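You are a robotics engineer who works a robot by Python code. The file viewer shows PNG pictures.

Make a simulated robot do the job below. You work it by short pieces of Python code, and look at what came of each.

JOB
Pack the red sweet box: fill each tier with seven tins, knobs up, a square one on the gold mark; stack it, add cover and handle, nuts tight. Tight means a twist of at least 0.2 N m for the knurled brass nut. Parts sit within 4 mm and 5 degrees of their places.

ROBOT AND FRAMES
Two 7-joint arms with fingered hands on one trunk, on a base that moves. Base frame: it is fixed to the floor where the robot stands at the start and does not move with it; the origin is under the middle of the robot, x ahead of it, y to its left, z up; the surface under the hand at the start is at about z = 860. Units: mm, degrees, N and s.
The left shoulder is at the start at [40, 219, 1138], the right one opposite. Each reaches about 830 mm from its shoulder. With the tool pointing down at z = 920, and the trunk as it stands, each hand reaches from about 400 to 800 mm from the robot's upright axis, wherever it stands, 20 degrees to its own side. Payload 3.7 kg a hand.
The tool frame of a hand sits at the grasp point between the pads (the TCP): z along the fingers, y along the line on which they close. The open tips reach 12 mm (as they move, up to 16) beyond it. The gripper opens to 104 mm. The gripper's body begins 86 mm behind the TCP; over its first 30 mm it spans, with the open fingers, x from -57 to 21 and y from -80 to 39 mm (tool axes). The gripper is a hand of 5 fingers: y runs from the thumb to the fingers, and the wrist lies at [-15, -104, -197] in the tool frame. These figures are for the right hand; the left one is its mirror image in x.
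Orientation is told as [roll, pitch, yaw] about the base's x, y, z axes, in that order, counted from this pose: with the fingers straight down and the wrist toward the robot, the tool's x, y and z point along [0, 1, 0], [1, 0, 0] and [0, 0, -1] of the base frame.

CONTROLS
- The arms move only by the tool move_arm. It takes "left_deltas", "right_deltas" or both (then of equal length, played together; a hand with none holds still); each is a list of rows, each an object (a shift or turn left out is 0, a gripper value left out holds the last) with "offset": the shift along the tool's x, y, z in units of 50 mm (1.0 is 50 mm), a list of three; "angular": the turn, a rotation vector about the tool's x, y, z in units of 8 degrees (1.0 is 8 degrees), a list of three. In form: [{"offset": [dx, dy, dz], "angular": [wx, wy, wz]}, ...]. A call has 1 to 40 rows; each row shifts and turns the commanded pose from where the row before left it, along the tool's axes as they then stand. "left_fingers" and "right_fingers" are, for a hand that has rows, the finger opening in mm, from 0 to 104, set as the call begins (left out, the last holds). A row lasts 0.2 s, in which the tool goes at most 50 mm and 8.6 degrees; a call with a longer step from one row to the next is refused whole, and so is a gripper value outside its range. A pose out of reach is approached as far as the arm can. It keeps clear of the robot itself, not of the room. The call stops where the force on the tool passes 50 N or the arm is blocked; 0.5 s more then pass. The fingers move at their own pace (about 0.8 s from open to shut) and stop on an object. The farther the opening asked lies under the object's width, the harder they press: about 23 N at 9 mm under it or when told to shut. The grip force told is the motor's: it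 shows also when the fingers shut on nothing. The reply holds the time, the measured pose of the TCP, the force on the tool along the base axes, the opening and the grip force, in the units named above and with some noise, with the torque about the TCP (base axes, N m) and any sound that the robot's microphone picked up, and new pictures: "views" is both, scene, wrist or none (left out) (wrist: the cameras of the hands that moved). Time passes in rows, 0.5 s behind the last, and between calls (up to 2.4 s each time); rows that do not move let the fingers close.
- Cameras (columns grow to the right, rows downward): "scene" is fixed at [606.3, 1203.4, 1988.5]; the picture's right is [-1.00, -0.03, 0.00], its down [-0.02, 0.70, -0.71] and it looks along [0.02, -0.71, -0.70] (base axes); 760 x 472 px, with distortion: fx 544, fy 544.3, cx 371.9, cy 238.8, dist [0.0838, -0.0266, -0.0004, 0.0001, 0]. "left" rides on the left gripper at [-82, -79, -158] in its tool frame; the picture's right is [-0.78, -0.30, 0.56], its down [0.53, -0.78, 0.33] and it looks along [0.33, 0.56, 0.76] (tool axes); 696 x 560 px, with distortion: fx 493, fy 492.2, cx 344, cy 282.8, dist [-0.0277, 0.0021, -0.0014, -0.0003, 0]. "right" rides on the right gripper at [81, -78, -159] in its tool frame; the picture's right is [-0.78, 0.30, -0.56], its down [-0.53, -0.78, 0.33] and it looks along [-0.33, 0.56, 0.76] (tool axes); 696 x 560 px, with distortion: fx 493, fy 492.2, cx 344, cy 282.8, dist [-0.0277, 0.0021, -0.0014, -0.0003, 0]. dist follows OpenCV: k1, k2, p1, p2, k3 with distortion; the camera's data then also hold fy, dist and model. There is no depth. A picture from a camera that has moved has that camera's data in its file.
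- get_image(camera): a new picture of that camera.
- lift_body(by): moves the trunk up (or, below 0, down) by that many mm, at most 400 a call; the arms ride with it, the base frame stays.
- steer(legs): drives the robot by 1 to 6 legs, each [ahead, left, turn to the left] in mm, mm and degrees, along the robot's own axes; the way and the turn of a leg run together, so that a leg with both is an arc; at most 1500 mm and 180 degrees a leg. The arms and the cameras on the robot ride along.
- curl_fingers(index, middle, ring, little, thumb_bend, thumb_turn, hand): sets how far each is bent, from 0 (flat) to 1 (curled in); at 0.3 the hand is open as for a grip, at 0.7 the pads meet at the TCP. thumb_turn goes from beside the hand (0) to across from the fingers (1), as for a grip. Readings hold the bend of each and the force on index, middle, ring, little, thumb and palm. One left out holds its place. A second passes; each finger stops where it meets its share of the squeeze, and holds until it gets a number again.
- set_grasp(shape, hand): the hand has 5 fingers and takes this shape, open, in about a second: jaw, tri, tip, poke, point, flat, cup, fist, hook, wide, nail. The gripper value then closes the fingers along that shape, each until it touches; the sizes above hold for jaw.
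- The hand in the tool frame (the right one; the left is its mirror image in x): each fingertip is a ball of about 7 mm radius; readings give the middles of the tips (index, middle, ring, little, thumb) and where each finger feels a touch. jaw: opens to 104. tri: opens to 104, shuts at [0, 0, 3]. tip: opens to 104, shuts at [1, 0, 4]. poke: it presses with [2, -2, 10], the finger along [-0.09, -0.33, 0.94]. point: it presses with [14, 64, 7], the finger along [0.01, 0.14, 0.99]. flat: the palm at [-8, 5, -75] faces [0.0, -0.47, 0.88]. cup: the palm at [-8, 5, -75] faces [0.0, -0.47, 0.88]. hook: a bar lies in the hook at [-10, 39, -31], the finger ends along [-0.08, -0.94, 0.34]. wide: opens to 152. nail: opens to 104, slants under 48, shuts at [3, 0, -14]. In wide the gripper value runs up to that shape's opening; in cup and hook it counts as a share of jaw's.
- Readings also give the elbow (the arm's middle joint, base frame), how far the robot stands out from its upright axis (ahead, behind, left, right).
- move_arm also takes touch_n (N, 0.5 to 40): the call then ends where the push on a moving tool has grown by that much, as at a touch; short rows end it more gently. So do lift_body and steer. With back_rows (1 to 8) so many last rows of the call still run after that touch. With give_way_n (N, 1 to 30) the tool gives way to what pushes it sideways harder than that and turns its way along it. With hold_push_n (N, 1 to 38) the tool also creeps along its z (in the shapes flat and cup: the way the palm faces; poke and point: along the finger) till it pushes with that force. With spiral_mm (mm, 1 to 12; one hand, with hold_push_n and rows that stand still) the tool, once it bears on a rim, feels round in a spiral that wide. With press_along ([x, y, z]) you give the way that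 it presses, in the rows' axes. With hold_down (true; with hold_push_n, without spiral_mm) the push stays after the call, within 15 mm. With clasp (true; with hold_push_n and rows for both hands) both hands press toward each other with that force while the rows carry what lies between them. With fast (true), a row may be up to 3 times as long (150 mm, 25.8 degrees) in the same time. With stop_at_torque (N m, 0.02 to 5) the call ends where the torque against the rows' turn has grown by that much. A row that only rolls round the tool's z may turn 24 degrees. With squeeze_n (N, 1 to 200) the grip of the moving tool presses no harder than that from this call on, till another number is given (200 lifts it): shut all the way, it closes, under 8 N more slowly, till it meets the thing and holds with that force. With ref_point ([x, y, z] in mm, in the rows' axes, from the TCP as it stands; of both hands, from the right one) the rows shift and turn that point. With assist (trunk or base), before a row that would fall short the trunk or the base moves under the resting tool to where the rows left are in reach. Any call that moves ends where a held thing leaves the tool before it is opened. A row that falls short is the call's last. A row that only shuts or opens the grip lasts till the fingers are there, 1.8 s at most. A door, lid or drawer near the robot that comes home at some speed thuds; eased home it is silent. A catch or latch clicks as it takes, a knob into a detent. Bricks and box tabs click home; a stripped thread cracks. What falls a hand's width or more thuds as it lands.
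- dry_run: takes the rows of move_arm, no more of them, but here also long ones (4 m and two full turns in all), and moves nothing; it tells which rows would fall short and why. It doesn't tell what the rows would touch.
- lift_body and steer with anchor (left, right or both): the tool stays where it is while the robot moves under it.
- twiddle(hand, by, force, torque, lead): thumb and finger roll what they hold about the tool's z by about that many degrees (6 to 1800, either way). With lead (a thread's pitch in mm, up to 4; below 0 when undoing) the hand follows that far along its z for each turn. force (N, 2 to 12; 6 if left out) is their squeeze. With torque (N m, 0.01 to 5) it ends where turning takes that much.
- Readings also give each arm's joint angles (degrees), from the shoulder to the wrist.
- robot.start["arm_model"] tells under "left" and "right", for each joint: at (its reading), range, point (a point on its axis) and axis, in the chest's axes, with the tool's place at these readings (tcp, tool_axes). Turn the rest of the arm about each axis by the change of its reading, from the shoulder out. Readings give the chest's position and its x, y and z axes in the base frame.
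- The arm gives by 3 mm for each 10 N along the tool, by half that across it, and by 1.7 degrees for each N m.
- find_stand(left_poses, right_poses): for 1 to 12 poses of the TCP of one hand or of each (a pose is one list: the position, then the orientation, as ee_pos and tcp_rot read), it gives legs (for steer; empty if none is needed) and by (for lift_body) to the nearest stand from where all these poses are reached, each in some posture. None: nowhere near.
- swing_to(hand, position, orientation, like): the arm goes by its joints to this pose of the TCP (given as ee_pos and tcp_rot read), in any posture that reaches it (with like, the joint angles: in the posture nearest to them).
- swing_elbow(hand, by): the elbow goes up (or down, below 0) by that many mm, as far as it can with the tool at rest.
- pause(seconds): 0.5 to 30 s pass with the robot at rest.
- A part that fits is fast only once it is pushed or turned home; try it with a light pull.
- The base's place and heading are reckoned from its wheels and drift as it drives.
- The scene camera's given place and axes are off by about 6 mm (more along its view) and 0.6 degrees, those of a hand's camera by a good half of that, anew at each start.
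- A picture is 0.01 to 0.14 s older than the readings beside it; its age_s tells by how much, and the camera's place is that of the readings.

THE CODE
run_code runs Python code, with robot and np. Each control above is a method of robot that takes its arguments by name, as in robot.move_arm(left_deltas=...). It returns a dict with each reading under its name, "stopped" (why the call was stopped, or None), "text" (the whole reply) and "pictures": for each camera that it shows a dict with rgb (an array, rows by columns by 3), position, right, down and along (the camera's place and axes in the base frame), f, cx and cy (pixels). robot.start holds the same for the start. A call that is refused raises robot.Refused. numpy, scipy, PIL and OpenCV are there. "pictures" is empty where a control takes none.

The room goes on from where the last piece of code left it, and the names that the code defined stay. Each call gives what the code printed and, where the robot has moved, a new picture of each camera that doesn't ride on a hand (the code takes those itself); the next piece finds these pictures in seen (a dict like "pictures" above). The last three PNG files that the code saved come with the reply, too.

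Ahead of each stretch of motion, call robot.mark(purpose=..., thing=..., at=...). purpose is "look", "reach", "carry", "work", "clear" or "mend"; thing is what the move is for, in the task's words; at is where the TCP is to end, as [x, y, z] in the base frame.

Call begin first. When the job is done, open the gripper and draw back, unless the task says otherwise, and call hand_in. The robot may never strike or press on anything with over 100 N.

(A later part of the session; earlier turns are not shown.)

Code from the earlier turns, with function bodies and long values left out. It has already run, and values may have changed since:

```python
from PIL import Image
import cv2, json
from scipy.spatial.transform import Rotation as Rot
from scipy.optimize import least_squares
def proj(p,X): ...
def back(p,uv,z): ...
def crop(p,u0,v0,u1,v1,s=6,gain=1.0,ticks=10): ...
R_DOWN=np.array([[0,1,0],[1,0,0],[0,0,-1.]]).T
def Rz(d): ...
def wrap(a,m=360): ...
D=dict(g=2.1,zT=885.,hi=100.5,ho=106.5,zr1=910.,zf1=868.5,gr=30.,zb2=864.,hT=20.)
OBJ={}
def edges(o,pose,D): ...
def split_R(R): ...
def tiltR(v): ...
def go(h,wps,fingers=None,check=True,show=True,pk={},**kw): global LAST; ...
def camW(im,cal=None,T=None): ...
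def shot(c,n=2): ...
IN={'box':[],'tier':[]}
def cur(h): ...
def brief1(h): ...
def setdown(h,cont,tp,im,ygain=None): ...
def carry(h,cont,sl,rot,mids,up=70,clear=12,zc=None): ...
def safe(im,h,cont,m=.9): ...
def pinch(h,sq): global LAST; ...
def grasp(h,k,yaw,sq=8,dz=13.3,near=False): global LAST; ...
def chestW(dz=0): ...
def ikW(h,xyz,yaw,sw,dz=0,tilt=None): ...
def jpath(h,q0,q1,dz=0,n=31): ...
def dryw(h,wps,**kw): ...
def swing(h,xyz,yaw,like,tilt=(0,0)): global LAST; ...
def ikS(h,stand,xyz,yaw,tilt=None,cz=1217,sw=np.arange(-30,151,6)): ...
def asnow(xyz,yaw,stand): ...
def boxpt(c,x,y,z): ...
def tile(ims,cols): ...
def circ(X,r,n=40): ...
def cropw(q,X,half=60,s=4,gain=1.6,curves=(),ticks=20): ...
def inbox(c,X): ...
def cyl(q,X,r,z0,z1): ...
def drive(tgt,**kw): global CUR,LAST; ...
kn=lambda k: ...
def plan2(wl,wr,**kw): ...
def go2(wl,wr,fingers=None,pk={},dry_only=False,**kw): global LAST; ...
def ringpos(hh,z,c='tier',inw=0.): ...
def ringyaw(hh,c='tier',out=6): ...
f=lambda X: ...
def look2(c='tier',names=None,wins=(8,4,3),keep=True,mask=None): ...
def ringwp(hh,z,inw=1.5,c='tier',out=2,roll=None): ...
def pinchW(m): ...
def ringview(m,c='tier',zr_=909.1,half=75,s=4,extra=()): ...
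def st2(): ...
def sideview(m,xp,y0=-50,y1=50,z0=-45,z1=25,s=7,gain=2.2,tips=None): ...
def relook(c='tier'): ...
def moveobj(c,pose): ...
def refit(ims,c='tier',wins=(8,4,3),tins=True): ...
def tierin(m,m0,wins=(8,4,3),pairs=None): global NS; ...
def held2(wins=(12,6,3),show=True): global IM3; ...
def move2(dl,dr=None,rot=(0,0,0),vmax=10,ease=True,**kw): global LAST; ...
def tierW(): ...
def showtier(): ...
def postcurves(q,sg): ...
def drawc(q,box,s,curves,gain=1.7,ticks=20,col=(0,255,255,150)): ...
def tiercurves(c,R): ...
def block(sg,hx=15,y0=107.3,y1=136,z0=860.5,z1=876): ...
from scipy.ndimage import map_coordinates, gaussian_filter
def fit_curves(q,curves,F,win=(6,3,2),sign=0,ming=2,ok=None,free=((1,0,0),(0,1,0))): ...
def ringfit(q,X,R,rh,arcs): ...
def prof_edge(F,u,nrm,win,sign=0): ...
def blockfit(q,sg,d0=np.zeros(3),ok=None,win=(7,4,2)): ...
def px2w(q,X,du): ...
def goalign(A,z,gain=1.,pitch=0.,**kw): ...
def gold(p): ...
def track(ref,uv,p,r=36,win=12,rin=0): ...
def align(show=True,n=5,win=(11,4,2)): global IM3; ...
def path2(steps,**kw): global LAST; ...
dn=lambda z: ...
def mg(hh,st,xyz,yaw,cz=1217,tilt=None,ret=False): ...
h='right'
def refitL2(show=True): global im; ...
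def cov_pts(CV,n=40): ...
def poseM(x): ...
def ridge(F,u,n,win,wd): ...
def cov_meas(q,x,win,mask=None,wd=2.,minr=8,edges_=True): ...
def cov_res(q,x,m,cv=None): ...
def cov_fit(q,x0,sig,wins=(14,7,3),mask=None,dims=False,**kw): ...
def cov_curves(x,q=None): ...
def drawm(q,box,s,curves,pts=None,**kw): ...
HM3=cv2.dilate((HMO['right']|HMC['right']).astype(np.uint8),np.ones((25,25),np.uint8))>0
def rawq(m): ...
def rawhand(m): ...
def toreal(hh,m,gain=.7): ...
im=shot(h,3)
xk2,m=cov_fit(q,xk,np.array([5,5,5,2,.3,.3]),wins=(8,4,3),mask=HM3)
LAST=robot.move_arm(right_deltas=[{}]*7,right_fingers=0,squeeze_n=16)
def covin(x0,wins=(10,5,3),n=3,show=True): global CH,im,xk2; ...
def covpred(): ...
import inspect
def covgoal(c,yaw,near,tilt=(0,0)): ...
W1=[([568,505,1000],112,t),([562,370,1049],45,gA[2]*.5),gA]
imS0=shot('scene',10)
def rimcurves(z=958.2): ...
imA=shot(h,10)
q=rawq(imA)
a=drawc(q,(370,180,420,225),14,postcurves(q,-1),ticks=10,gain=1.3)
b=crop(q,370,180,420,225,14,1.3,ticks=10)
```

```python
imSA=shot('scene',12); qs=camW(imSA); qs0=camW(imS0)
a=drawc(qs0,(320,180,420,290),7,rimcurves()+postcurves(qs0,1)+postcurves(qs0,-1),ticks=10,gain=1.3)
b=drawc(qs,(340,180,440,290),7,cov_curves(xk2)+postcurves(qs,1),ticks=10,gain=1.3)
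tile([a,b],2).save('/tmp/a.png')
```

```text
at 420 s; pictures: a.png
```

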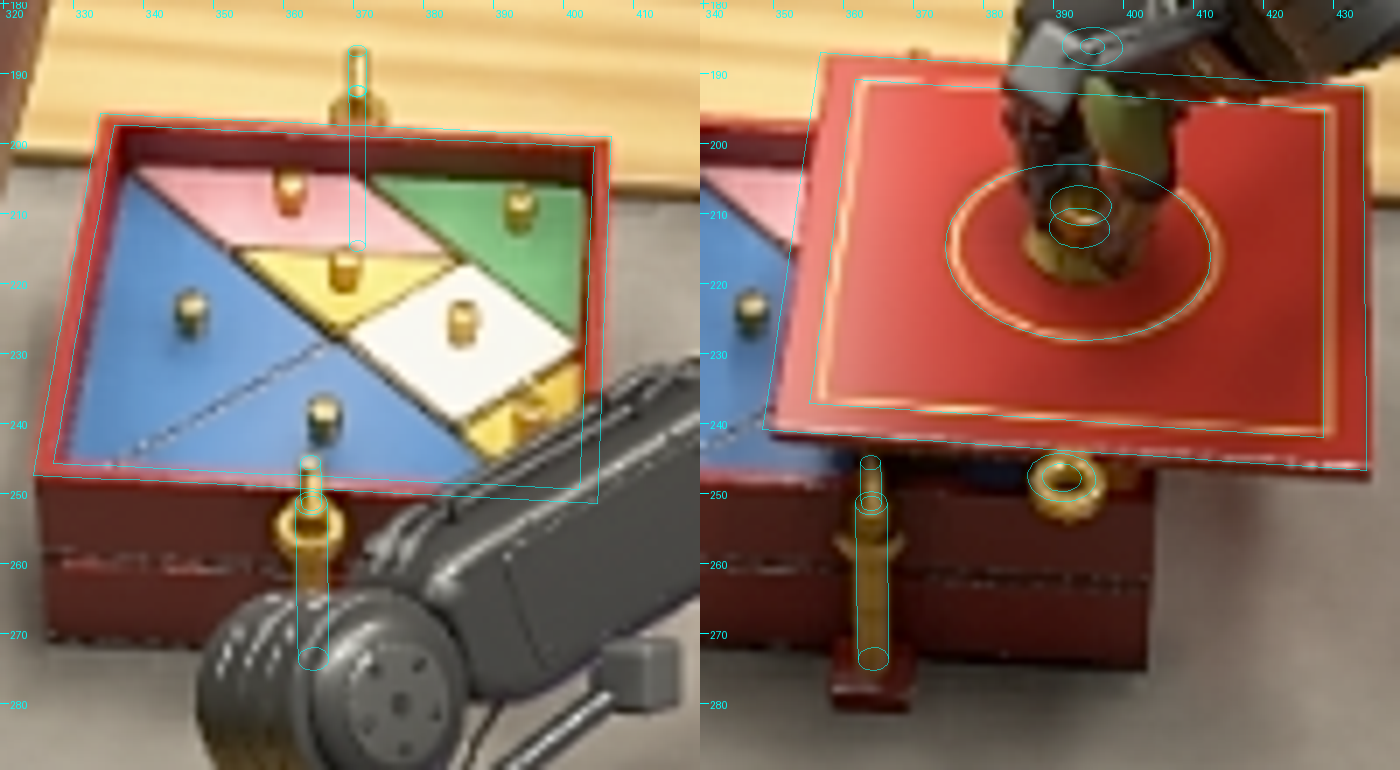

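```python
def moveq(q,p0,d):
    Rr=tiltR(d[3:6]); q=dict(q); q['position']=p0+d[:3]+Rr@(q['position']-p0)
    for k in('right','down','along'): q[k]=Rr@q[k]
    return q
def movex(x,p0,d):
    Rr=tiltR(d[3:6]); R,c=poseM(x); R=Rr@R; c=p0+d[:3]+Rr@(c-p0); y=np.degrees(np.arctan2(R[1,0],R[0,0])); t=np.degrees(Rot.from_matrix(Rz(-y)@R).as_rotvec()); return np.r_[c,y,t[:2]]
def edgepts(q,V,win,F,sign=0,ming=3):
    u=proj(q,V); t=np.gradient(u,axis=0); t/=np.linalg.norm(t,axis=1,keepdims=True); n=np.c_[-t[:,1],t[:,0]]; o,g,k=prof_edge(F,u,n,win,sign); k&=g>ming
    return V[k],(u+o[:,None]*n)[k],n[k]
q=rawq(imA); p0=rawhand(imA)[0]; xA,mA=cov_fit(q,xk2,np.array([8,8,8,6,4,4]),wins=(3,),mask=HM3)
a=q['rgb'].astype(float); Fr=gaussian_filter(100*(a[...,0]-a[...,1])/(a[...,0]+a[...,1]+10),.5); Fa=gaussian_filter(a,(.5,.5,0))
SMK=np.zeros(qs['rgb'].shape[:2],bool); SMK[170:212,382:412]=True; SMK[170:197,405:450]=True
d=np.array([-2.5,0,0,0,0,0.]); e=np.zeros(4)
L=lambda a,b,n: np.linspace(boxpt('box',*a),boxpt('box',*b),n)
ho,hi=D['ho'],D['hi']
for it,w in enumerate((4,2.5,2)):
    qq=moveq(q,p0,d); M=[]
    for V,F in [(L((ho,30,958.2),(ho,-103,958.2),40),Fa),(L((hi,-45,958.2),(hi,-97,958.2),15),Fa),(L((104,-ho,958.2),(82,-ho,958.2),10),Fa),(L((97,-hi,958.2),(80,-hi,958.2),8),Fa)]:
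        u=proj(qq,V); V=V[u[:,0]>5]; M.append(edgepts(qq,V,w,F))
    C=circ(boxpt('box',0,-121.5,986.5),3.8,n=36) if 'n' in inspect.signature(circ).parameters else circ(boxpt('box',0,-121.5,986.5),3.8)
    uc=proj(qq,C); ctr=uc.mean(0); sel=((uc-ctr)@np.array([.8,-.6]))>.8
    Vp,up,npn=edgepts(qq,C,w,Fa); k=((proj(qq,Vp)-ctr)@np.array([.8,-.6]))>.8; MP=(Vp[k],up[k],npn[k])
    ms=cov_meas(qs,movex(xA,p0,d),1.5,SMK,wd=1.,minr=4,edges_=False)
    def f(z):
        d,e=z[:6],z[6:]; qq=moveq(q,p0,d); r=[]
        for V,u,n in M: r.append(((proj(qq,V+[e[0],e[1],e[2]]+np.cross([0,0,np.radians(e[3])],V-boxpt('box',0,0,958)))-u)*n).sum(1)/.3/np.sqrt(max(len(V)/4,1)))
        V,u,n=MP; r.append(((proj(qq,V+[0,0,e[4]])-u)*n).sum(1)/.3/np.sqrt(max(len(V)/3,1)))
        r.append(cov_res(qs,movex(xA,p0,d)+np.r_[e[5:8],0,0,0],ms)/.15/np.sqrt(len(ms['u'])/20))
        r=np.concatenate(r); r=np.sign(r)*np.sqrt(np.log1p(r*r))
        return np.r_[r,d/[3,3,2,.15,.15,.6],e/[.5,.5,.5,.25,.7,.4,.4,.4]]
    s=least_squares(f,np.r_[d,np.zeros(8)]); d=s.x[:6]; sd=np.sqrt(np.diag(np.linalg.inv(s.jac.T@s.jac)))
    print('d',d.round(2),'e',s.x[6:].round(2),'sd',sd[:6].round(2),[len(m[0]) for m in M],len(MP[0]),len(ms['u']),'cost',round(s.cost,1))
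dA=d.copy(); print('cover true',movex(xA,p0,d).round(2))
qq=moveq(q,p0,d)
a_=drawm(qq,(370,180,420,225),14,postcurves(qq,-1),MP[1],ticks=10,gain=1.3)
b_=drawm(qs,(340,180,440,270),7,cov_curves(movex(xA,p0,d)),ms['u'],ticks=10,gain=1.3)
tile([a_,b_],2).save('/tmp/a.png')
drawm(qq,(0,80,330,200),4,rimcurves(),np.concatenate([m[1] for m in M]),ticks=20,gain=1.3).save('/tmp/b.png')
```

```text
cover [ 578.36  138.83 1033.94  177.23   -0.24    1.12] pts [59 44 39] med 0.16 out 0
d [-2.57 -2.83 -0.89  0.04 -0.07  0.05] e [-0.57 -0.05 -0.32 -0.24 -0.2  -0.27 -0.01 -0.31] sd [0.35 0.88 0.8  0.09 0.12 0.1 ] [40, 15, 10, 8] 15 184 cost 17.1
d [-2.57 -2.77 -0.83  0.03 -0.07  0.05] e [-0.56 -0.05 -0.32 -0.25 -0.18 -0.27 -0.02 -0.3 ] sd [0.34 0.88 0.8  0.09 0.12 0.1 ] [39, 15, 10, 8] 15 184 cost 17.1
d [-2.55 -2.72 -0.79  0.04 -0.07  0.04] e [-0.6  -0.06 -0.32 -0.23 -0.2  -0.29 -0.02 -0.3 ] sd [0.34 0.87 0.8  0.09 0.12 0.1 ] [20, 9, 10, 8] 15 184 cost 16.9
cover true [ 575.82  136.13 1033.16  177.27   -0.29    1.19]
at 420 s; pictures: a.png, b.png
```

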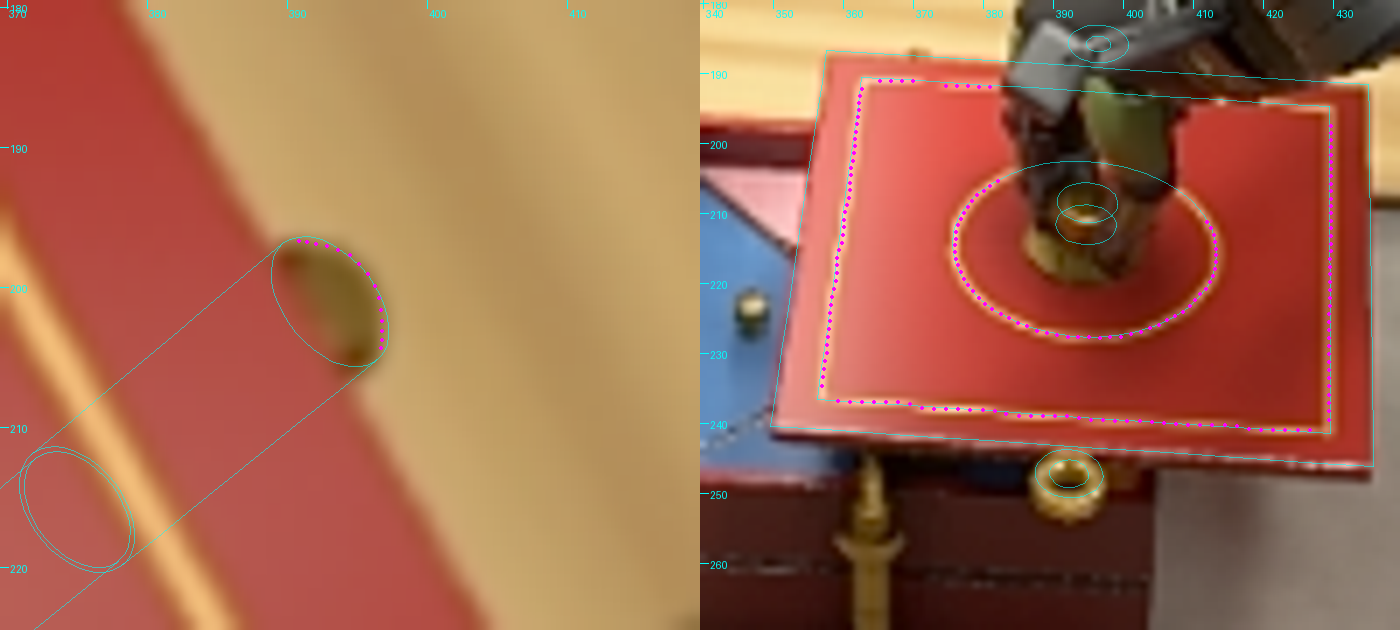

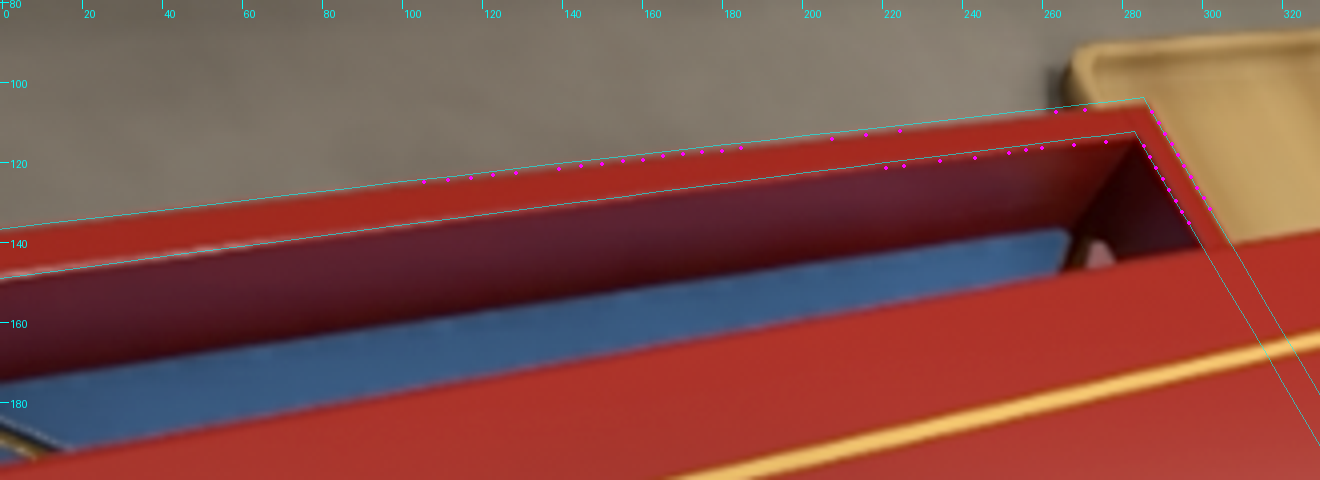

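```python
def covstep(xt,goal):
    R1,c1=poseM(xt); R2,c2=poseM(goal); p,y,t=cur(h); R=Rz(y)@tiltR(t)@R_DOWN; dR=R2@R1.T
    pn=c2+dR@(p-c1); yn,tn=split_R(dR@R); return pn,y+wrap(yn-y),tn
bx=OBJ['box']['pose']; G=lambda z,dx=0,dy=0: np.r_[bx[0]+dx,bx[1]+dy,z,bx[2]+180,0,0]
xt=movex(xA,p0,dA); print(cur(h),p0)
g1=covstep(xt,G(1020,-8,6)); g2=covstep(xt,G(1003)); print(g1,g2)
r=go(h,[g1,g2],pk=dict(vmax=16,wmax=3,rad=15),show=False); brief1(h)
covin(covpred(),n=10,show=False); imB=im; q=rawq(im); pB=rawhand(im)[0]; xB=xk2.copy()
xt=movex(xB,pB,dA); print('true by readings',xt.round(2),'goal',G(1003).round(2))
imSB=shot('scene',12); qs=camW(imSB)
drawc(qs,(320,165,420,275),9,cov_curves(xt)+postcurves(qs,1)+postcurves(qs,-1),ticks=10,gain=1.3).save('/tmp/a.png')
drawc(moveq(q,pB,dA),(0,0,696,560),1,cov_curves(xt)+postcurves(q,-1),ticks=50,gain=1.3).save('/tmp/b.png')
```

```text
(array([ 574.35048921,  137.47063353, 1049.24336316]), np.float64(-58.13331308960652), array([ 1.50690481, -3.08174174, -0.        ])) [ 578.3789091   136.2931953  1049.03980976]
(array([ 639.76689778,   92.19771404, 1036.10687497]), np.float64(-57.79449177204306), array([ 0.36559336, -2.64280674,  0.        ])) (array([ 647.76689778,   86.19771404, 1019.10687497]), np.float64(-57.79449177204306), array([ 0.36559336, -2.64280674,  0.        ]))
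 t 422.2  F [0.1, 0.3, -2.2] op 7.4 ff [10.9, 7.0, 0.0, 0.0, 14.3, 0.0] q [74, 59, -71, 94, 43, -101, 96] el [350, -15, 1187] []
  cover [ 649.61   88.57 1004.29  177.4    -0.47   -0.07] pts [59 45 43] med 0.08 out 0
  knob in tool [ 1.  -3.  14.9] tilt in tool [0.3 2.9] yaw -145.12
true by readings [ 647.08   85.87 1003.5   177.44   -0.51    0.  ] goal [ 648.91   84.8  1003.    177.58    0.      0.  ]
at 422 s; pictures: scene, a.png, b.png
```

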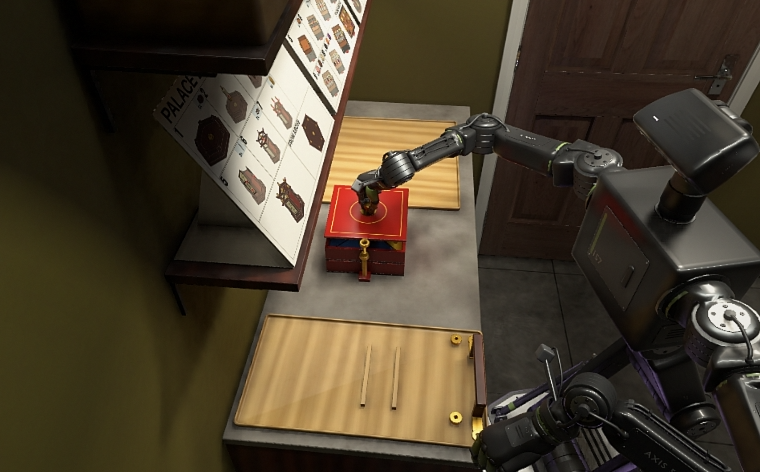

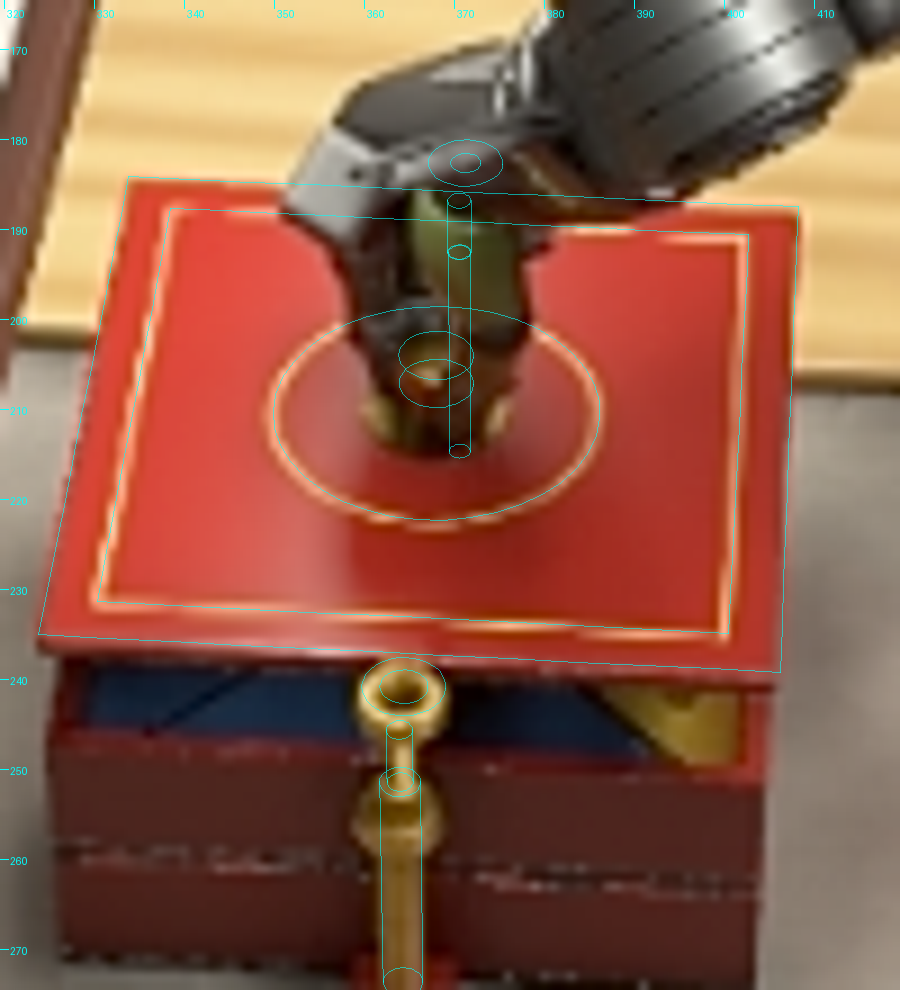

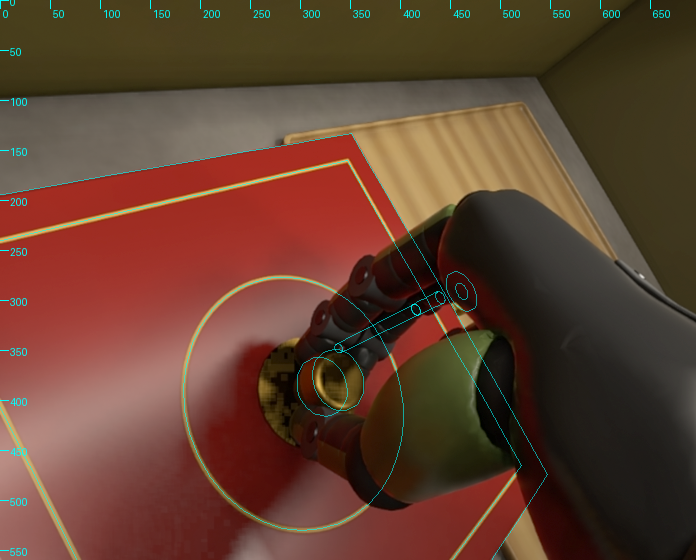

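```python
def scfit(x0,qs,mask,show=True):
    x=x0.copy()
    for w in(1.5,1.2):
        ms=cov_meas(qs,x,w,mask,wd=1.,minr=4,edges_=False)
        f=lambda z:np.r_[cov_res(qs,x0+[z[0],z[1],0,z[2],0,0],ms)/.15]
        s=least_squares(f,np.zeros(3),loss='soft_l1'); x=x0+[s.x[0],s.x[1],0,s.x[2],0,0]
    if show: print('  scene: shift (z held)',s.x.round(2),'pts',len(ms['u']),'med',np.median(abs(s.fun*.15)).round(2),'->',x.round(2))
    return x,ms
qsA=camW(imSA); xtA=movex(xA,p0,dA); scfit(xtA,qsA,SMK)
SMK2=np.zeros_like(SMK); SMK2[160:203,350:385]=True; SMK2[160:190,380:400]=True
xs,ms=scfit(xt,qs,SMK2)
# photometric: tray surface between A and B
qa=moveq(rawq(imA),p0,dA); qb=rawq(imB)
def gray(q): g=np.log(q['rgb'].astype(float).sum(-1)+10); return gaussian_filter(g,.9)-gaussian_filter(g,7)
Ga,Gb=gray(qa),gray(qb)
mk=np.zeros((560,696),np.uint8); cv2.fillPoly(mk,[np.array([(368,140),(515,115),(560,185),(470,178),(430,200),(402,205)])],1)
vv,uu=np.nonzero(mk); U=np.c_[uu,vv][::2].astype(float); Ib=Gb[vv,uu][::2]
def bk(q,U,z): return np.array([back(q,u,z) for u in U]) if np.ndim(back(q,U[0],z))==1 and np.shape(back(q,U[:2],z))!=(2,3) else back(q,U,z)
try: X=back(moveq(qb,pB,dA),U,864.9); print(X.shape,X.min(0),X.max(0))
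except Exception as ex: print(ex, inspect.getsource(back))
```

```text
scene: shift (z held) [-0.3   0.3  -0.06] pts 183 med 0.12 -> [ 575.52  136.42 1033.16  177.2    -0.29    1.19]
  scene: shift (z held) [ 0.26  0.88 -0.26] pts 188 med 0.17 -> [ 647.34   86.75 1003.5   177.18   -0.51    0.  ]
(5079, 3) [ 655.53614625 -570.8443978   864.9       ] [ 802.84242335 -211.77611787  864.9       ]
at 422 s; pictures: none, as the robot has not moved
```

```python
def covnow(show=True,n=8):
    global xt,xs,qs,imS
    covin(covpred(),n=n,show=False); xt=movex(xk2,rawhand(im)[0],dA); imS=shot('scene',12); qs=camW(imS)
    m=np.zeros_like(SMK); u=proj(qs,xt[None,:3])[0].astype(int); m[u[1]-50:u[1]-7,u[0]-18:u[0]+17]=True; m[u[1]-50:u[1]-20,u[0]+12:u[0]+32]=True
    print('  by readings',xt.round(2)); xs,ms=scfit(xt,qs,m); xs=xs+[.3,-.3,0,.06,0,0]
    for nm,x in(('readings',xt),('scene',xs)):
        R,c=poseM(x); print('  ',nm,'ring-post: right',(c+R@[0,121.5,-8]-boxpt('box',0,-121.5,986.5)).round(1),'left',(c+R@[0,-121.5,-8]-boxpt('box',0,121.5,986.5)).round(1))
    if show: 
        tile([drawc(qs,(320,175,420,275),7,cov_curves(xs)+postcurves(qs,1),ticks=10,gain=1.3),crop(qs,320,175,420,275,7,1.3,ticks=10)],2).save('/tmp/a.png')
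xm=(xt+2*(xs+[.3,-.3,0,.06,0,0]))/3; print(xm.round(2))
r=go(h,[covstep(xm,G(999))],pk=dict(vmax=3,wmax=1),show=False); brief1(h)
covnow()
```

```text
[ 647.45   86.25 1003.5   177.31   -0.51    0.  ]
 t 423.2  F [0.6, -0.2, -3.3] op 5.8 ff [9.9, 6.1, 0.1, 0.0, 14.6, 0.1] q [74, 59, -72, 94, 42, -100, 96] el [348, -17, 1186] []
  cover [650.9   85.75 999.94 173.78  -1.95  -0.3 ] pts [61 45 42] med 0.12 out 1
  knob in tool [ 1.3 -2.6 15.4] tilt in tool [-0.7  4.6] yaw -140.97
  by readings [648.36  83.04 999.16 173.82  -2.    -0.23]
  scene: shift (z held) [ 1.21  2.47 -0.04] pts 194 med 0.16 -> [649.58  85.51 999.16 173.79  -2.    -0.23]
   readings ring-post: right [-8.5 -0.8  0.4] left [ 7.4 -2.1  8.9]
   scene ring-post: right [-6.9  1.4  0.4] left [8.9 0.  8.9]
at 423 s; pictures: scene, a.png
```

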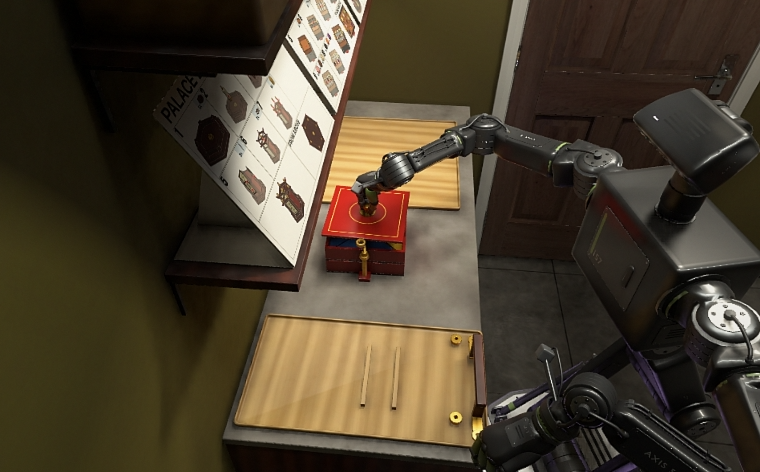

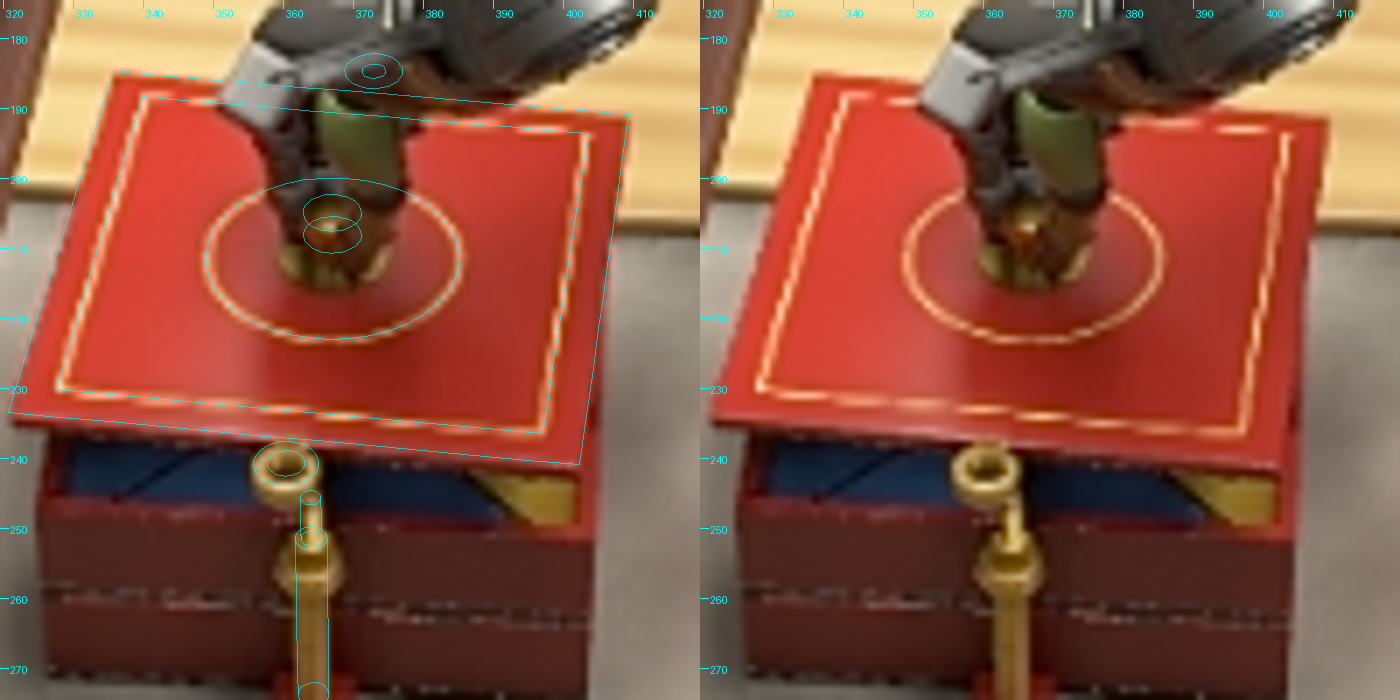

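```python
st2(); print(LAST['text'][:2500])
tile([crop(rawq(imB),240,230,520,480,3,1.6,ticks=50),crop(rawq(im),240,230,520,480,3,1.6,ticks=50)],2).save('/tmp/b.png')
covnow(show=False)
```

```text
t 423.2 stopped None []
  left F [0.6, 0.5, 0.0] M [0.0, -0.03, 0.01] op 42.7 grip 0.0 ff [0.1, 0.0, 0.0, 0.0, 0.0, 0.0] tips [-0.3, 27.0, 4.2] [-0.4, -28.7, 3.4] touch None
  right F [0.6, -0.2, -3.3] M [0.0, -0.01, 0.0] op 5.8 grip 15.5 ff [9.9, 6.1, 0.1, 0.0, 14.6, 0.1] tips [10.1, 8.5, 5.2] [1.3, -17.7, 2.9] touch [[6.4, 5.8, 3.9], [-5.8, 4.2, 4.4], None, None, [3.0, -12.0, 1.6]]
clock: 423.2
left_ee_pos: [433.6, 775.7, 1056.4]
left_tcp_rot: [0.0, -0.3, 11.1]
left_force: [0.6, 0.5, 0.0]
left_moment: [0.0, -0.03, 0.01]
left_opening: 42.7
left_grasp_force: 0.0
left_shape: tip
left_bend: [0.54, 0.93, 0.95, 0.96, 0.54, 1.0]
left_finger forces: [0.1, 0.0, 0.0, 0.0, 0.0, 0.0]
left_fingertips: [[-0.3, 27.0, 4.2], [8.1, -2.7, -48.4], [24.9, -6.8, -55.2], [37.7, -8.0, -61.8], [-0.4, -28.7, 3.4]]
left_joint angles: [77.1, 78.1, -70.2, 130.1, 62.8, -74.4, 54.7]
left_elbow: [93.9, 948.9, 1216.3]
right_ee_pos: [665.6, 69.1, 1014.6]
right_tcp_rot: [0.1, -2.9, -58.1]
right_force: [0.6, -0.2, -3.3]
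right_moment: [0.0, -0.01, 0.0]
right_opening: 5.8
right_grasp_force: 15.5
right_shape: tri
right_bend: [0.66, 0.7, 1.0, 1.0, 0.62, 1.0]
right_finger forces: [9.9, 6.1, 0.1, 0.0, 14.6, 0.1]
right_fingertips: [[10.1, 8.5, 5.2], [-8.9, 7.2, 3.6], [-25.1, -4.3, -65.4], [-37.4, -5.1, -71.0], [1.3, -17.7, 2.9]]
right_touch: [[6.4, 5.8, 3.9], [-5.8, 4.2, 4.4], -, -, [3.0, -12.0, 1.6]]
right_joint angles: [73.9, 59.3, -71.6, 93.5, 42.2, -100.5, 95.5]
right_elbow: [360.8, -28.7, 1185.6]
right joints allow a turn about the tool's z of: [100.0, -170.0]
trunk travel left (down, up): [-464.0, 7.0]
robot x, y, heading: [66.1, 413.2, 10.3]
stands out: [563.0, 292.0, 594.0, 554.0]
chest position: [69.1, 409.7, 1226.4]
chest axes: [[0.9838, 0.1792, -0.0023], [-0.1792, 0.9838, 0.0004], [0.0023, 0.0, 1.0]]
  cover [650.9   85.75 999.94 173.78  -1.96  -0.31] pts [61 45 42] med 0.12 out 1
  knob in tool [ 1.3 -2.6 15.4] tilt in tool [-0.7  4.6] yaw -140.97
  by readings [648.37  83.04 999.16 173.83  -2.    -0.24]
  scene: shift (z held) [ 1.21  2.48 -0.03] pts 194 med 0.17 -> [649.57  85.52 999.16 173.8   -2.    -0.24]
   readings ring-post: right [-8.5 -0.8  0.4] left [ 7.4 -2.1  8.9]
   scene ring-post: right [-6.9  1.4  0.4] left [8.8 0.  8.9]
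at 423 s; pictures: b.png
```

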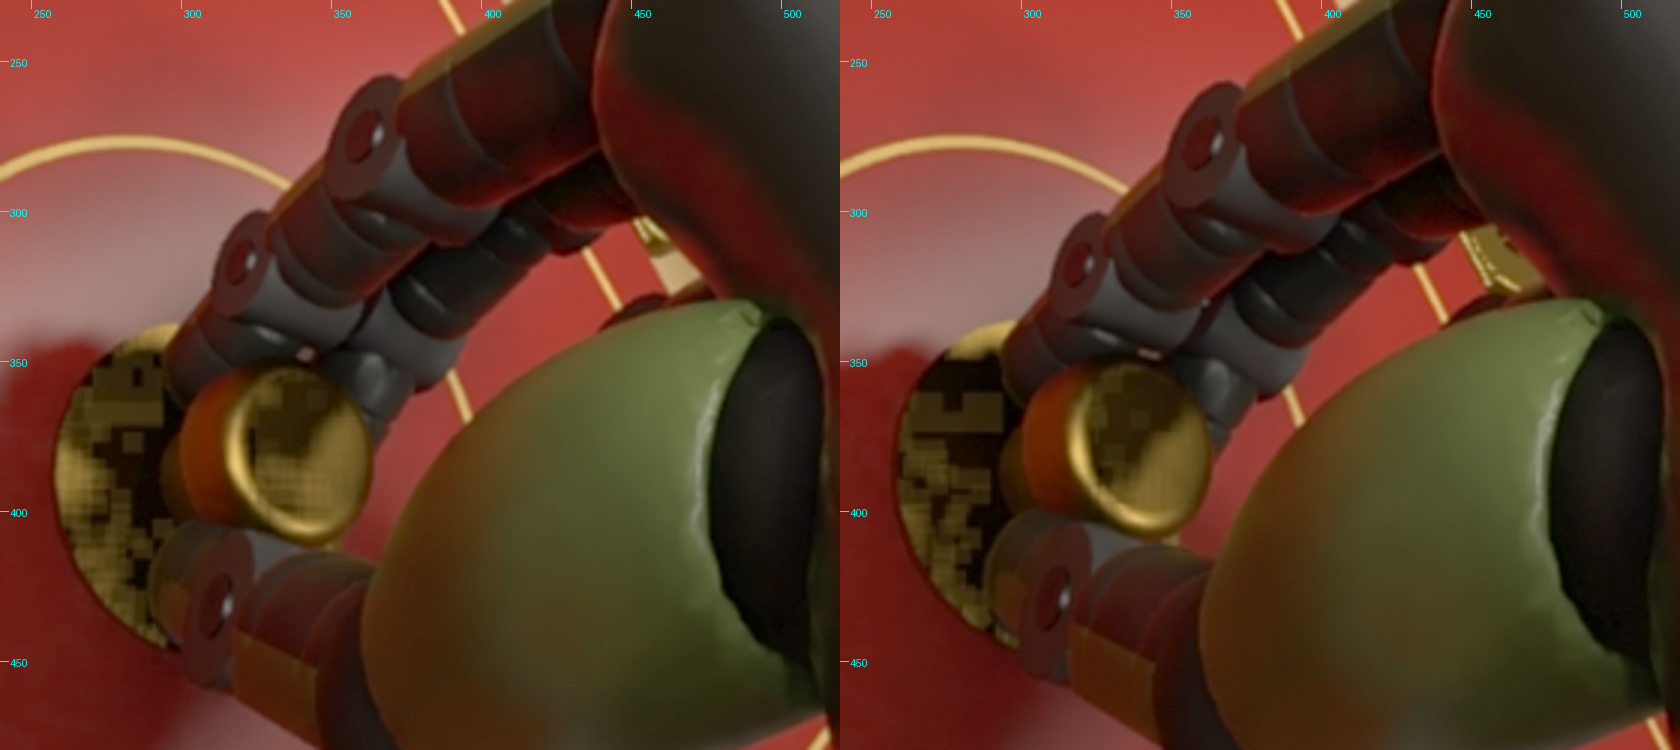

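```python
r=go(h,[covstep(xs,G(999.5))],pk=dict(vmax=3,wmax=1.2),show=False); brief1(h); print(LAST['right_fingertips'],LAST['right_touch'])
covnow()
```

```text
t 424.4  F [-1.5, 0.3, -4.3] op 5.8 ff [9.4, 6.1, 0.0, 0.0, 14.7, 0.0] q [74, 60, -72, 95, 41, -100, 93] el [346, -15, 1188] []
[[10.1, 8.7, 4.7], [-8.9, 7.2, 3.6], [-25.1, -4.3, -65.4], [-37.4, -5.1, -71.0], [1.3, -17.7, 2.9]] [[8.5, 5.0, 4.0], [-5.9, 4.2, 4.6], None, None, [1.4, -12.6, 2.2]]
  cover [650.45  85.97 998.41 177.21   0.04  -0.5 ] pts [61 45 42] med 0.12 out 0
  knob in tool [ 1.3 -2.6 15.4] tilt in tool [-0.6  4.7] yaw -141.14
  by readings [647.92  83.26 997.63 177.26  -0.    -0.43]
  scene: shift (z held) [ 0.78  0.1  -0.22] pts 182 med 0.13 -> [648.7   83.36 997.63 177.04  -0.    -0.43]
   readings ring-post: right [-1.7 -1.5  3.1] left [-0.4 -1.6  3.1]
   scene ring-post: right [-1.  -1.7  3.1] left [ 1.1 -1.8  3.1]
at 424 s; pictures: scene, a.png
```

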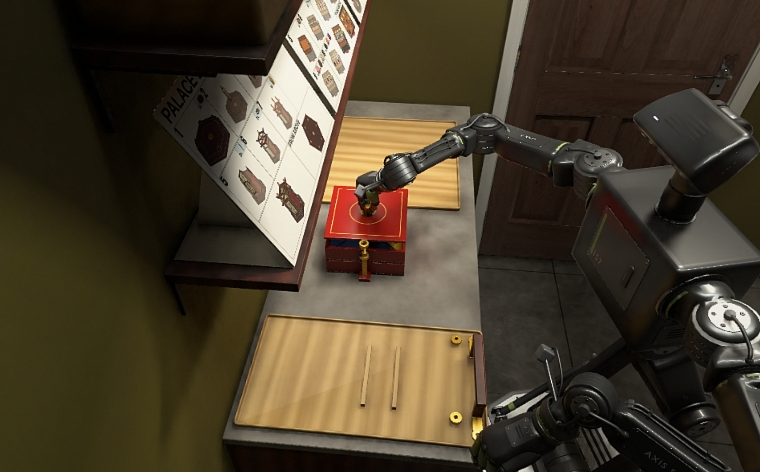

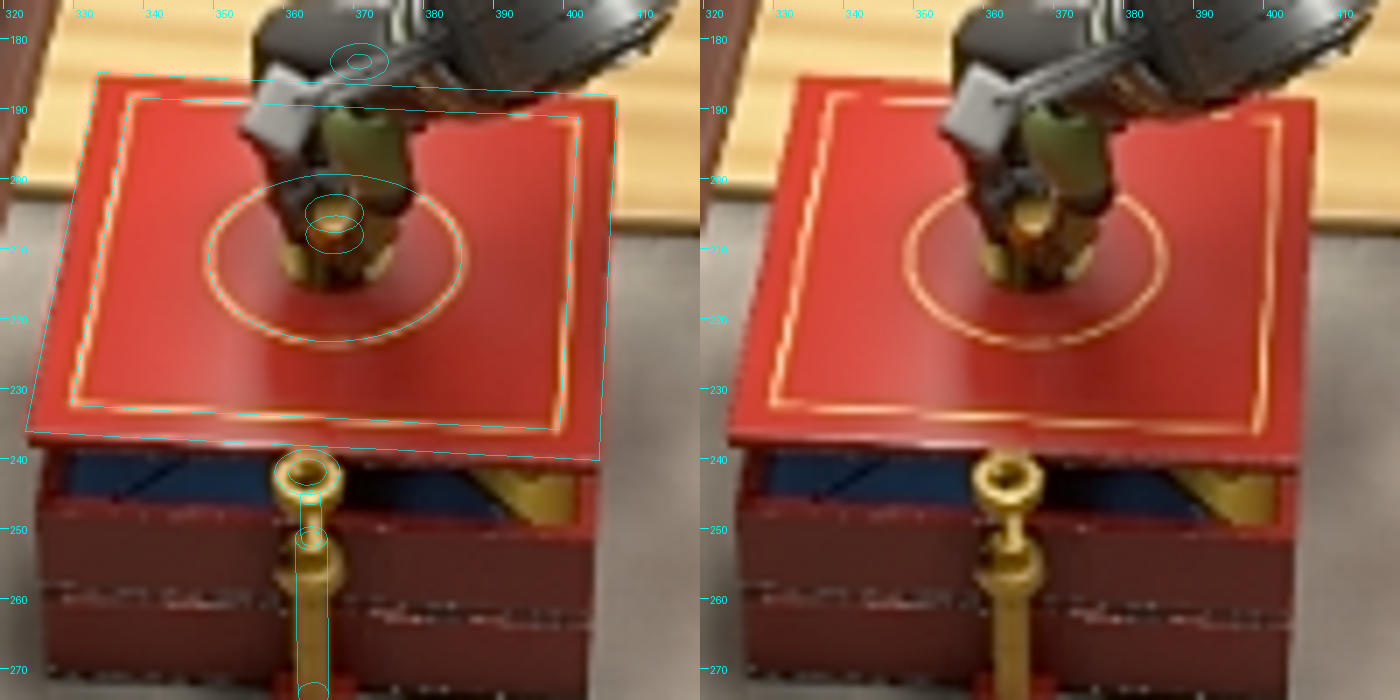

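```python
imD=im; pD=rawhand(imD)[0]; xD=xk2.copy(); imSD=imS
qa=moveq(rawq(imA),p0,dA)
def lum(q,s=.8): return gaussian_filter(np.log(q['rgb'].astype(float).sum(-1)+10),s)
def hp(q): g=lum(q); return g-gaussian_filter(g,6)
# straight edges of the background in picture A
def lineA(u0,u1,n=40,win=3):
    U=np.linspace(u0,u1,n).astype(float); t=(U[-1]-U[0]); t/=np.linalg.norm(t); N=np.tile([-t[1],t[0]],(n,1)); F=gaussian_filter(qa['rgb'].astype(float),(.6,.6,0)); o,g,k=prof_edge(F,U,N,win); return (U+o[:,None]*N)[k&(g>1.5)]
E1=lineA((10,48.5),(500,57),60); E2=lineA((520,70),(655,290),30,5)
X1=back(qa,E1,860.8); X2=back(qa,E2,860.8)
def fitl(X): c=X.mean(0); v=np.linalg.svd(X-c)[2][0]; r=(X-c)-np.outer((X-c)@v,v); return c,v,np.linalg.norm(r,axis=1)
for X in(X1,X2): c,v,r=fitl(X); print(len(X),c.round(1),v.round(4),np.median(r).round(2),X[0].round(0),X[-1].round(0))
Ga=hp(qa)
def relfit(imX,xX,imSX,d0,verbose=True):
    qb=rawq(imX); pX=rawhand(imX)[0]; Gb=hp(qb); Fb=gaussian_filter(qb['rgb'].astype(float),(.6,.6,0)); qs_=camW(imSX); d=d0.copy()
    mk=np.zeros((560,696),np.uint8); cv2.fillPoly(mk,[np.array([(372,145),(508,122),(545,178),(470,176),(430,197),(404,200)])],1); vv,uu=np.nonzero(mk); U=np.c_[uu,vv][::3].astype(float); Ib=Gb[vv,uu][::3]
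    u=proj(qs_,xX[None,:3])[0].astype(int); m=np.zeros_like(SMK); m[u[1]-50:u[1]-7,u[0]-18:u[0]+17]=True; m[u[1]-50:u[1]-20,u[0]+12:u[0]+32]=True
    for it in range(3):
        qq=moveq(qb,pX,d); M=[]
        for X in(X1,X2):
            c,v,_=fitl(X); s=(X-c)@v; V=c+np.linspace(s.min(),s.max(),50)[:,None]*v; uu_=proj(qq,V); V=V[(uu_[:,0]>6)&(uu_[:,0]<690)&(uu_[:,1]<255)]; M.append(edgepts(qq,V,3,Fb,0,1.5))
        ms=cov_meas(qs_,movex(xX,pX,d),1.3,m,wd=1.,minr=4,edges_=False)
        def f(z):
            qq=moveq(qb,pX,z); r=[((proj(qq,V)-u)*n).sum(1)/.15/np.sqrt(len(V)/4) for V,u,n in M]
            ua=proj(qa,back(qq,U,864.9)); r.append((map_coordinates(Ga,[ua[:,1],ua[:,0]],order=1)-Ib)/.006/np.sqrt(len(U)/60))
            r.append(cov_res(qs_,movex(xX,pX,z)+[-.29,-.02,-.3,0,0,0],ms)/.15/np.sqrt(len(ms['u'])/20))
            return np.r_[np.concatenate(r),(z-dA)/[1,1.2,.8,.1,.1,.15]]
        s=least_squares(f,d,loss='soft_l1',x_scale=[1,1,1,.1,.1,.1],diff_step=None); d=s.x
    sd=np.sqrt(np.diag(np.linalg.inv(s.jac.T@s.jac))); x=movex(xX,pX,d); R,c=poseM(x)
    if verbose: print('d',d.round(2),'sd',sd.round(2),'cost',round(s.cost,1),[len(m_[0]) for m_ in M]); print('  cover',x.round(2),'ring-post: right',(c+R@[0,121.5,-8]-boxpt('box',0,-121.5,986.5)).round(1),'left',(c+R@[0,-121.5,-8]-boxpt('box',0,121.5,986.5)).round(1))
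    return x,d
xb_,db_=relfit(imB,xB,imSB,dA); xd_,dd_=relfit(imD,xD,imSD,dA)
```

```text
60 [ 878.  -190.8  860.8] [-0.0726 -0.9974 -0.    ] 0.07 [899.  94. 861.] [ 841. -698.  861.]
30 [ 566.3 -718.1  860.8] [-0.9976  0.0698  0.    ] 0.19 [ 807. -735.  861.] [ 331. -713.  861.]
d [-1.92 -2.51 -1.36  0.07 -0.03 -0.01] sd [0.14 0.41 0.39 0.02 0.04 0.02] cost 38.4 [49, 34]
  cover [ 647.71   86.08 1002.93  177.38   -0.54   -0.04] ring-post: right [-1.6  1.4  7.3] left [-0.8  1.3  9.6]
d [-1.23 -2.76 -0.76  0.06 -0.07  0.2 ] sd [0.13 0.41 0.39 0.02 0.04 0.01] cost 211.0 [49, 27]
  cover [649.23  83.22 997.66 177.41  -0.02  -0.43] ring-post: right [-0.1 -1.6  3.1] left [ 0.6 -1.6  3.2]
at 424 s; pictures: none, as the robot has not moved
```

```python
qb=moveq(rawq(imD),pD,dd_)
vv,uu=np.mgrid[60:260,280:680]; U=np.c_[uu.ravel(),vv.ravel()].astype(float); ua=proj(qa,back(qb,U,864.9))
Wp=np.stack([map_coordinates(qa['rgb'][...,c].astype(float),[ua[:,1],ua[:,0]],order=1) for c in range(3)],-1).reshape(200,400,3)
B_=qb['rgb'][60:260,280:680]
tile([Image.fromarray(np.clip(x,0,255).astype(np.uint8)).resize((1200,600),Image.BICUBIC) for x in(Wp,B_)],1).save('/tmp/a.png')
```

```text
at 424 s; pictures: a.png
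```

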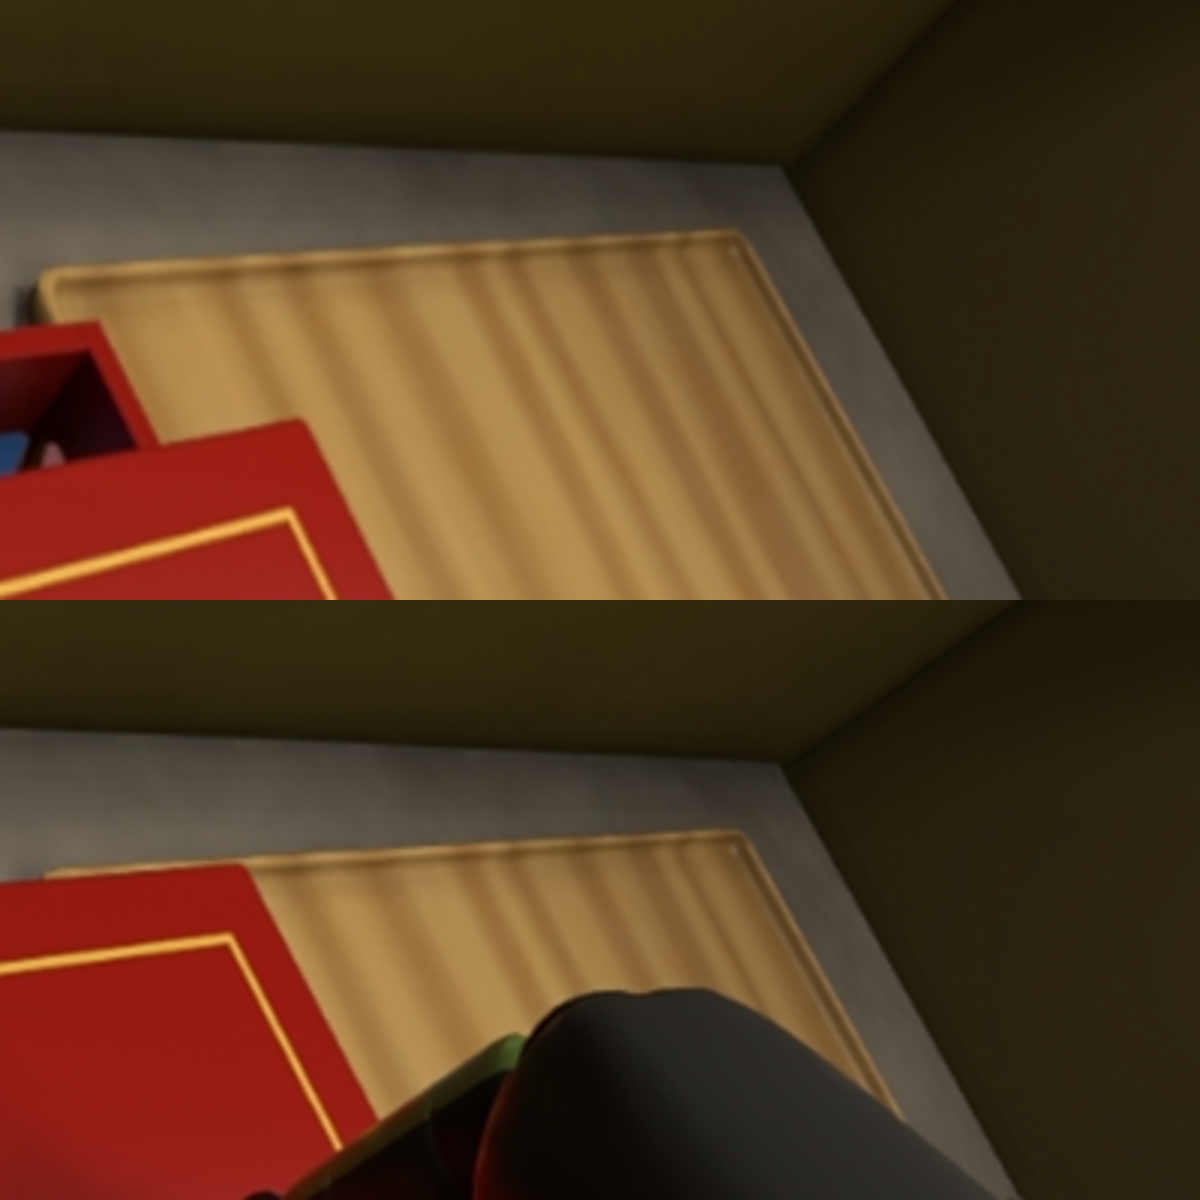

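```python
def traymask(q,x):
    vv,uu=np.mgrid[60:260,300:620]; U=np.c_[uu.ravel(),vv.ravel()].astype(float); a=q['rgb'].astype(float)
    wood=(a[...,0]>1.12*a[...,1])&(a[...,0]<1.55*a[...,1])&(a[...,1]>1.35*a[...,2])&(a[...,0]>80); wood=cv2.erode(cv2.morphologyEx(wood.astype(np.uint8),cv2.MORPH_OPEN,np.ones((7,7),np.uint8)),np.ones((21,21),np.uint8))>0
    return wood
WA=traymask(qa,None)
def relfit(imX,xX,imSX,d0,verbose=True):
    qb=rawq(imX); pX=rawhand(imX)[0]; Gb=hp(qb); Fb=gaussian_filter(qb['rgb'].astype(float),(.6,.6,0)); qs_=camW(imSX); d=d0.copy()
    vv,uu=np.nonzero(traymask(qb,xX)); U=np.c_[uu,vv][::2].astype(float); Ib=Gb[vv,uu][::2]; ua=proj(qa,back(moveq(qb,pX,d),U,864.9)).round().astype(int); k=WA[np.clip(ua[:,1],0,559),np.clip(ua[:,0],0,695)]; U=U[k]; Ib=Ib[k]
    u=proj(qs_,xX[None,:3])[0].astype(int); m=np.zeros_like(SMK); m[u[1]-50:u[1]-7,u[0]-18:u[0]+17]=True; m[u[1]-50:u[1]-20,u[0]+12:u[0]+32]=True
    for it in range(3):
        qq=moveq(qb,pX,d); M=[]
        for X in(X1,X2):
            c,v,_=fitl(X); s=(X-c)@v; V=c+np.linspace(s.min(),s.max(),50)[:,None]*v; uu_=proj(qq,V); V=V[(uu_[:,0]>6)&(uu_[:,0]<690)&(uu_[:,1]<245)]; M.append(edgepts(qq,V,3,Fb,0,1.5))
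        ms=cov_meas(qs_,movex(xX,pX,d),1.3,m,wd=1.,minr=4,edges_=False)
        def f(z):
            qq=moveq(qb,pX,z); r=[((proj(qq,V)-u)*n).sum(1)/.15/np.sqrt(len(V)/4) for V,u,n in M]
            ua=proj(qa,back(qq,U,864.9)); r.append((map_coordinates(Ga,[ua[:,1],ua[:,0]],order=1)-Ib)/.006/np.sqrt(len(U)/40))
            r.append(cov_res(qs_,movex(xX,pX,z)+[-.29,-.02,-.3,0,0,0],ms)/.15/np.sqrt(len(ms['u'])/20))
            return np.r_[np.concatenate(r),(z-dA)/[1,1.2,.8,.1,.1,.15]]
        s=least_squares(f,d,loss='soft_l1',x_scale=[1,1,1,.1,.1,.1]); d=s.x
    sd=np.sqrt(np.diag(np.linalg.inv(s.jac.T@s.jac))); x=movex(xX,pX,d); R,c=poseM(x)
    if verbose: print('d',d.round(2),'sd',sd.round(2),'cost',round(s.cost,1),[len(m_[0]) for m_ in M],len(U)); print('  cover',x.round(2),'ring-post: right',(c+R@[0,121.5,-8]-boxpt('box',0,-121.5,986.5)).round(1),'left',(c+R@[0,-121.5,-8]-boxpt('box',0,121.5,986.5)).round(1))
    return x,d
xb_,db_=relfit(imB,xB,imSB,dA); xd_,dd_=relfit(imD,xD,imSD,dA)
```

```text
d [-1.91 -2.72 -1.51  0.06 -0.04 -0.02] sd [0.14 0.44 0.4  0.02 0.04 0.02] cost 41.6 [49, 32] 5224
  cover [ 647.72   85.86 1002.78  177.38   -0.54   -0.03] ring-post: right [-1.6  1.2  7.1] left [-0.8  1.1  9.4]
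d [-1.39 -2.57 -0.69  0.07 -0.03  0.1 ] sd [0.13 0.43 0.4  0.02 0.04 0.02] cost 37.7 [49, 25] 2726
  cover [649.07  83.41 997.73 177.31  -0.03  -0.47] ring-post: right [-0.5 -1.3  3.2] left [ 0.7 -1.4  3.3]
at 424 s; pictures: none, as the robot has not moved
```

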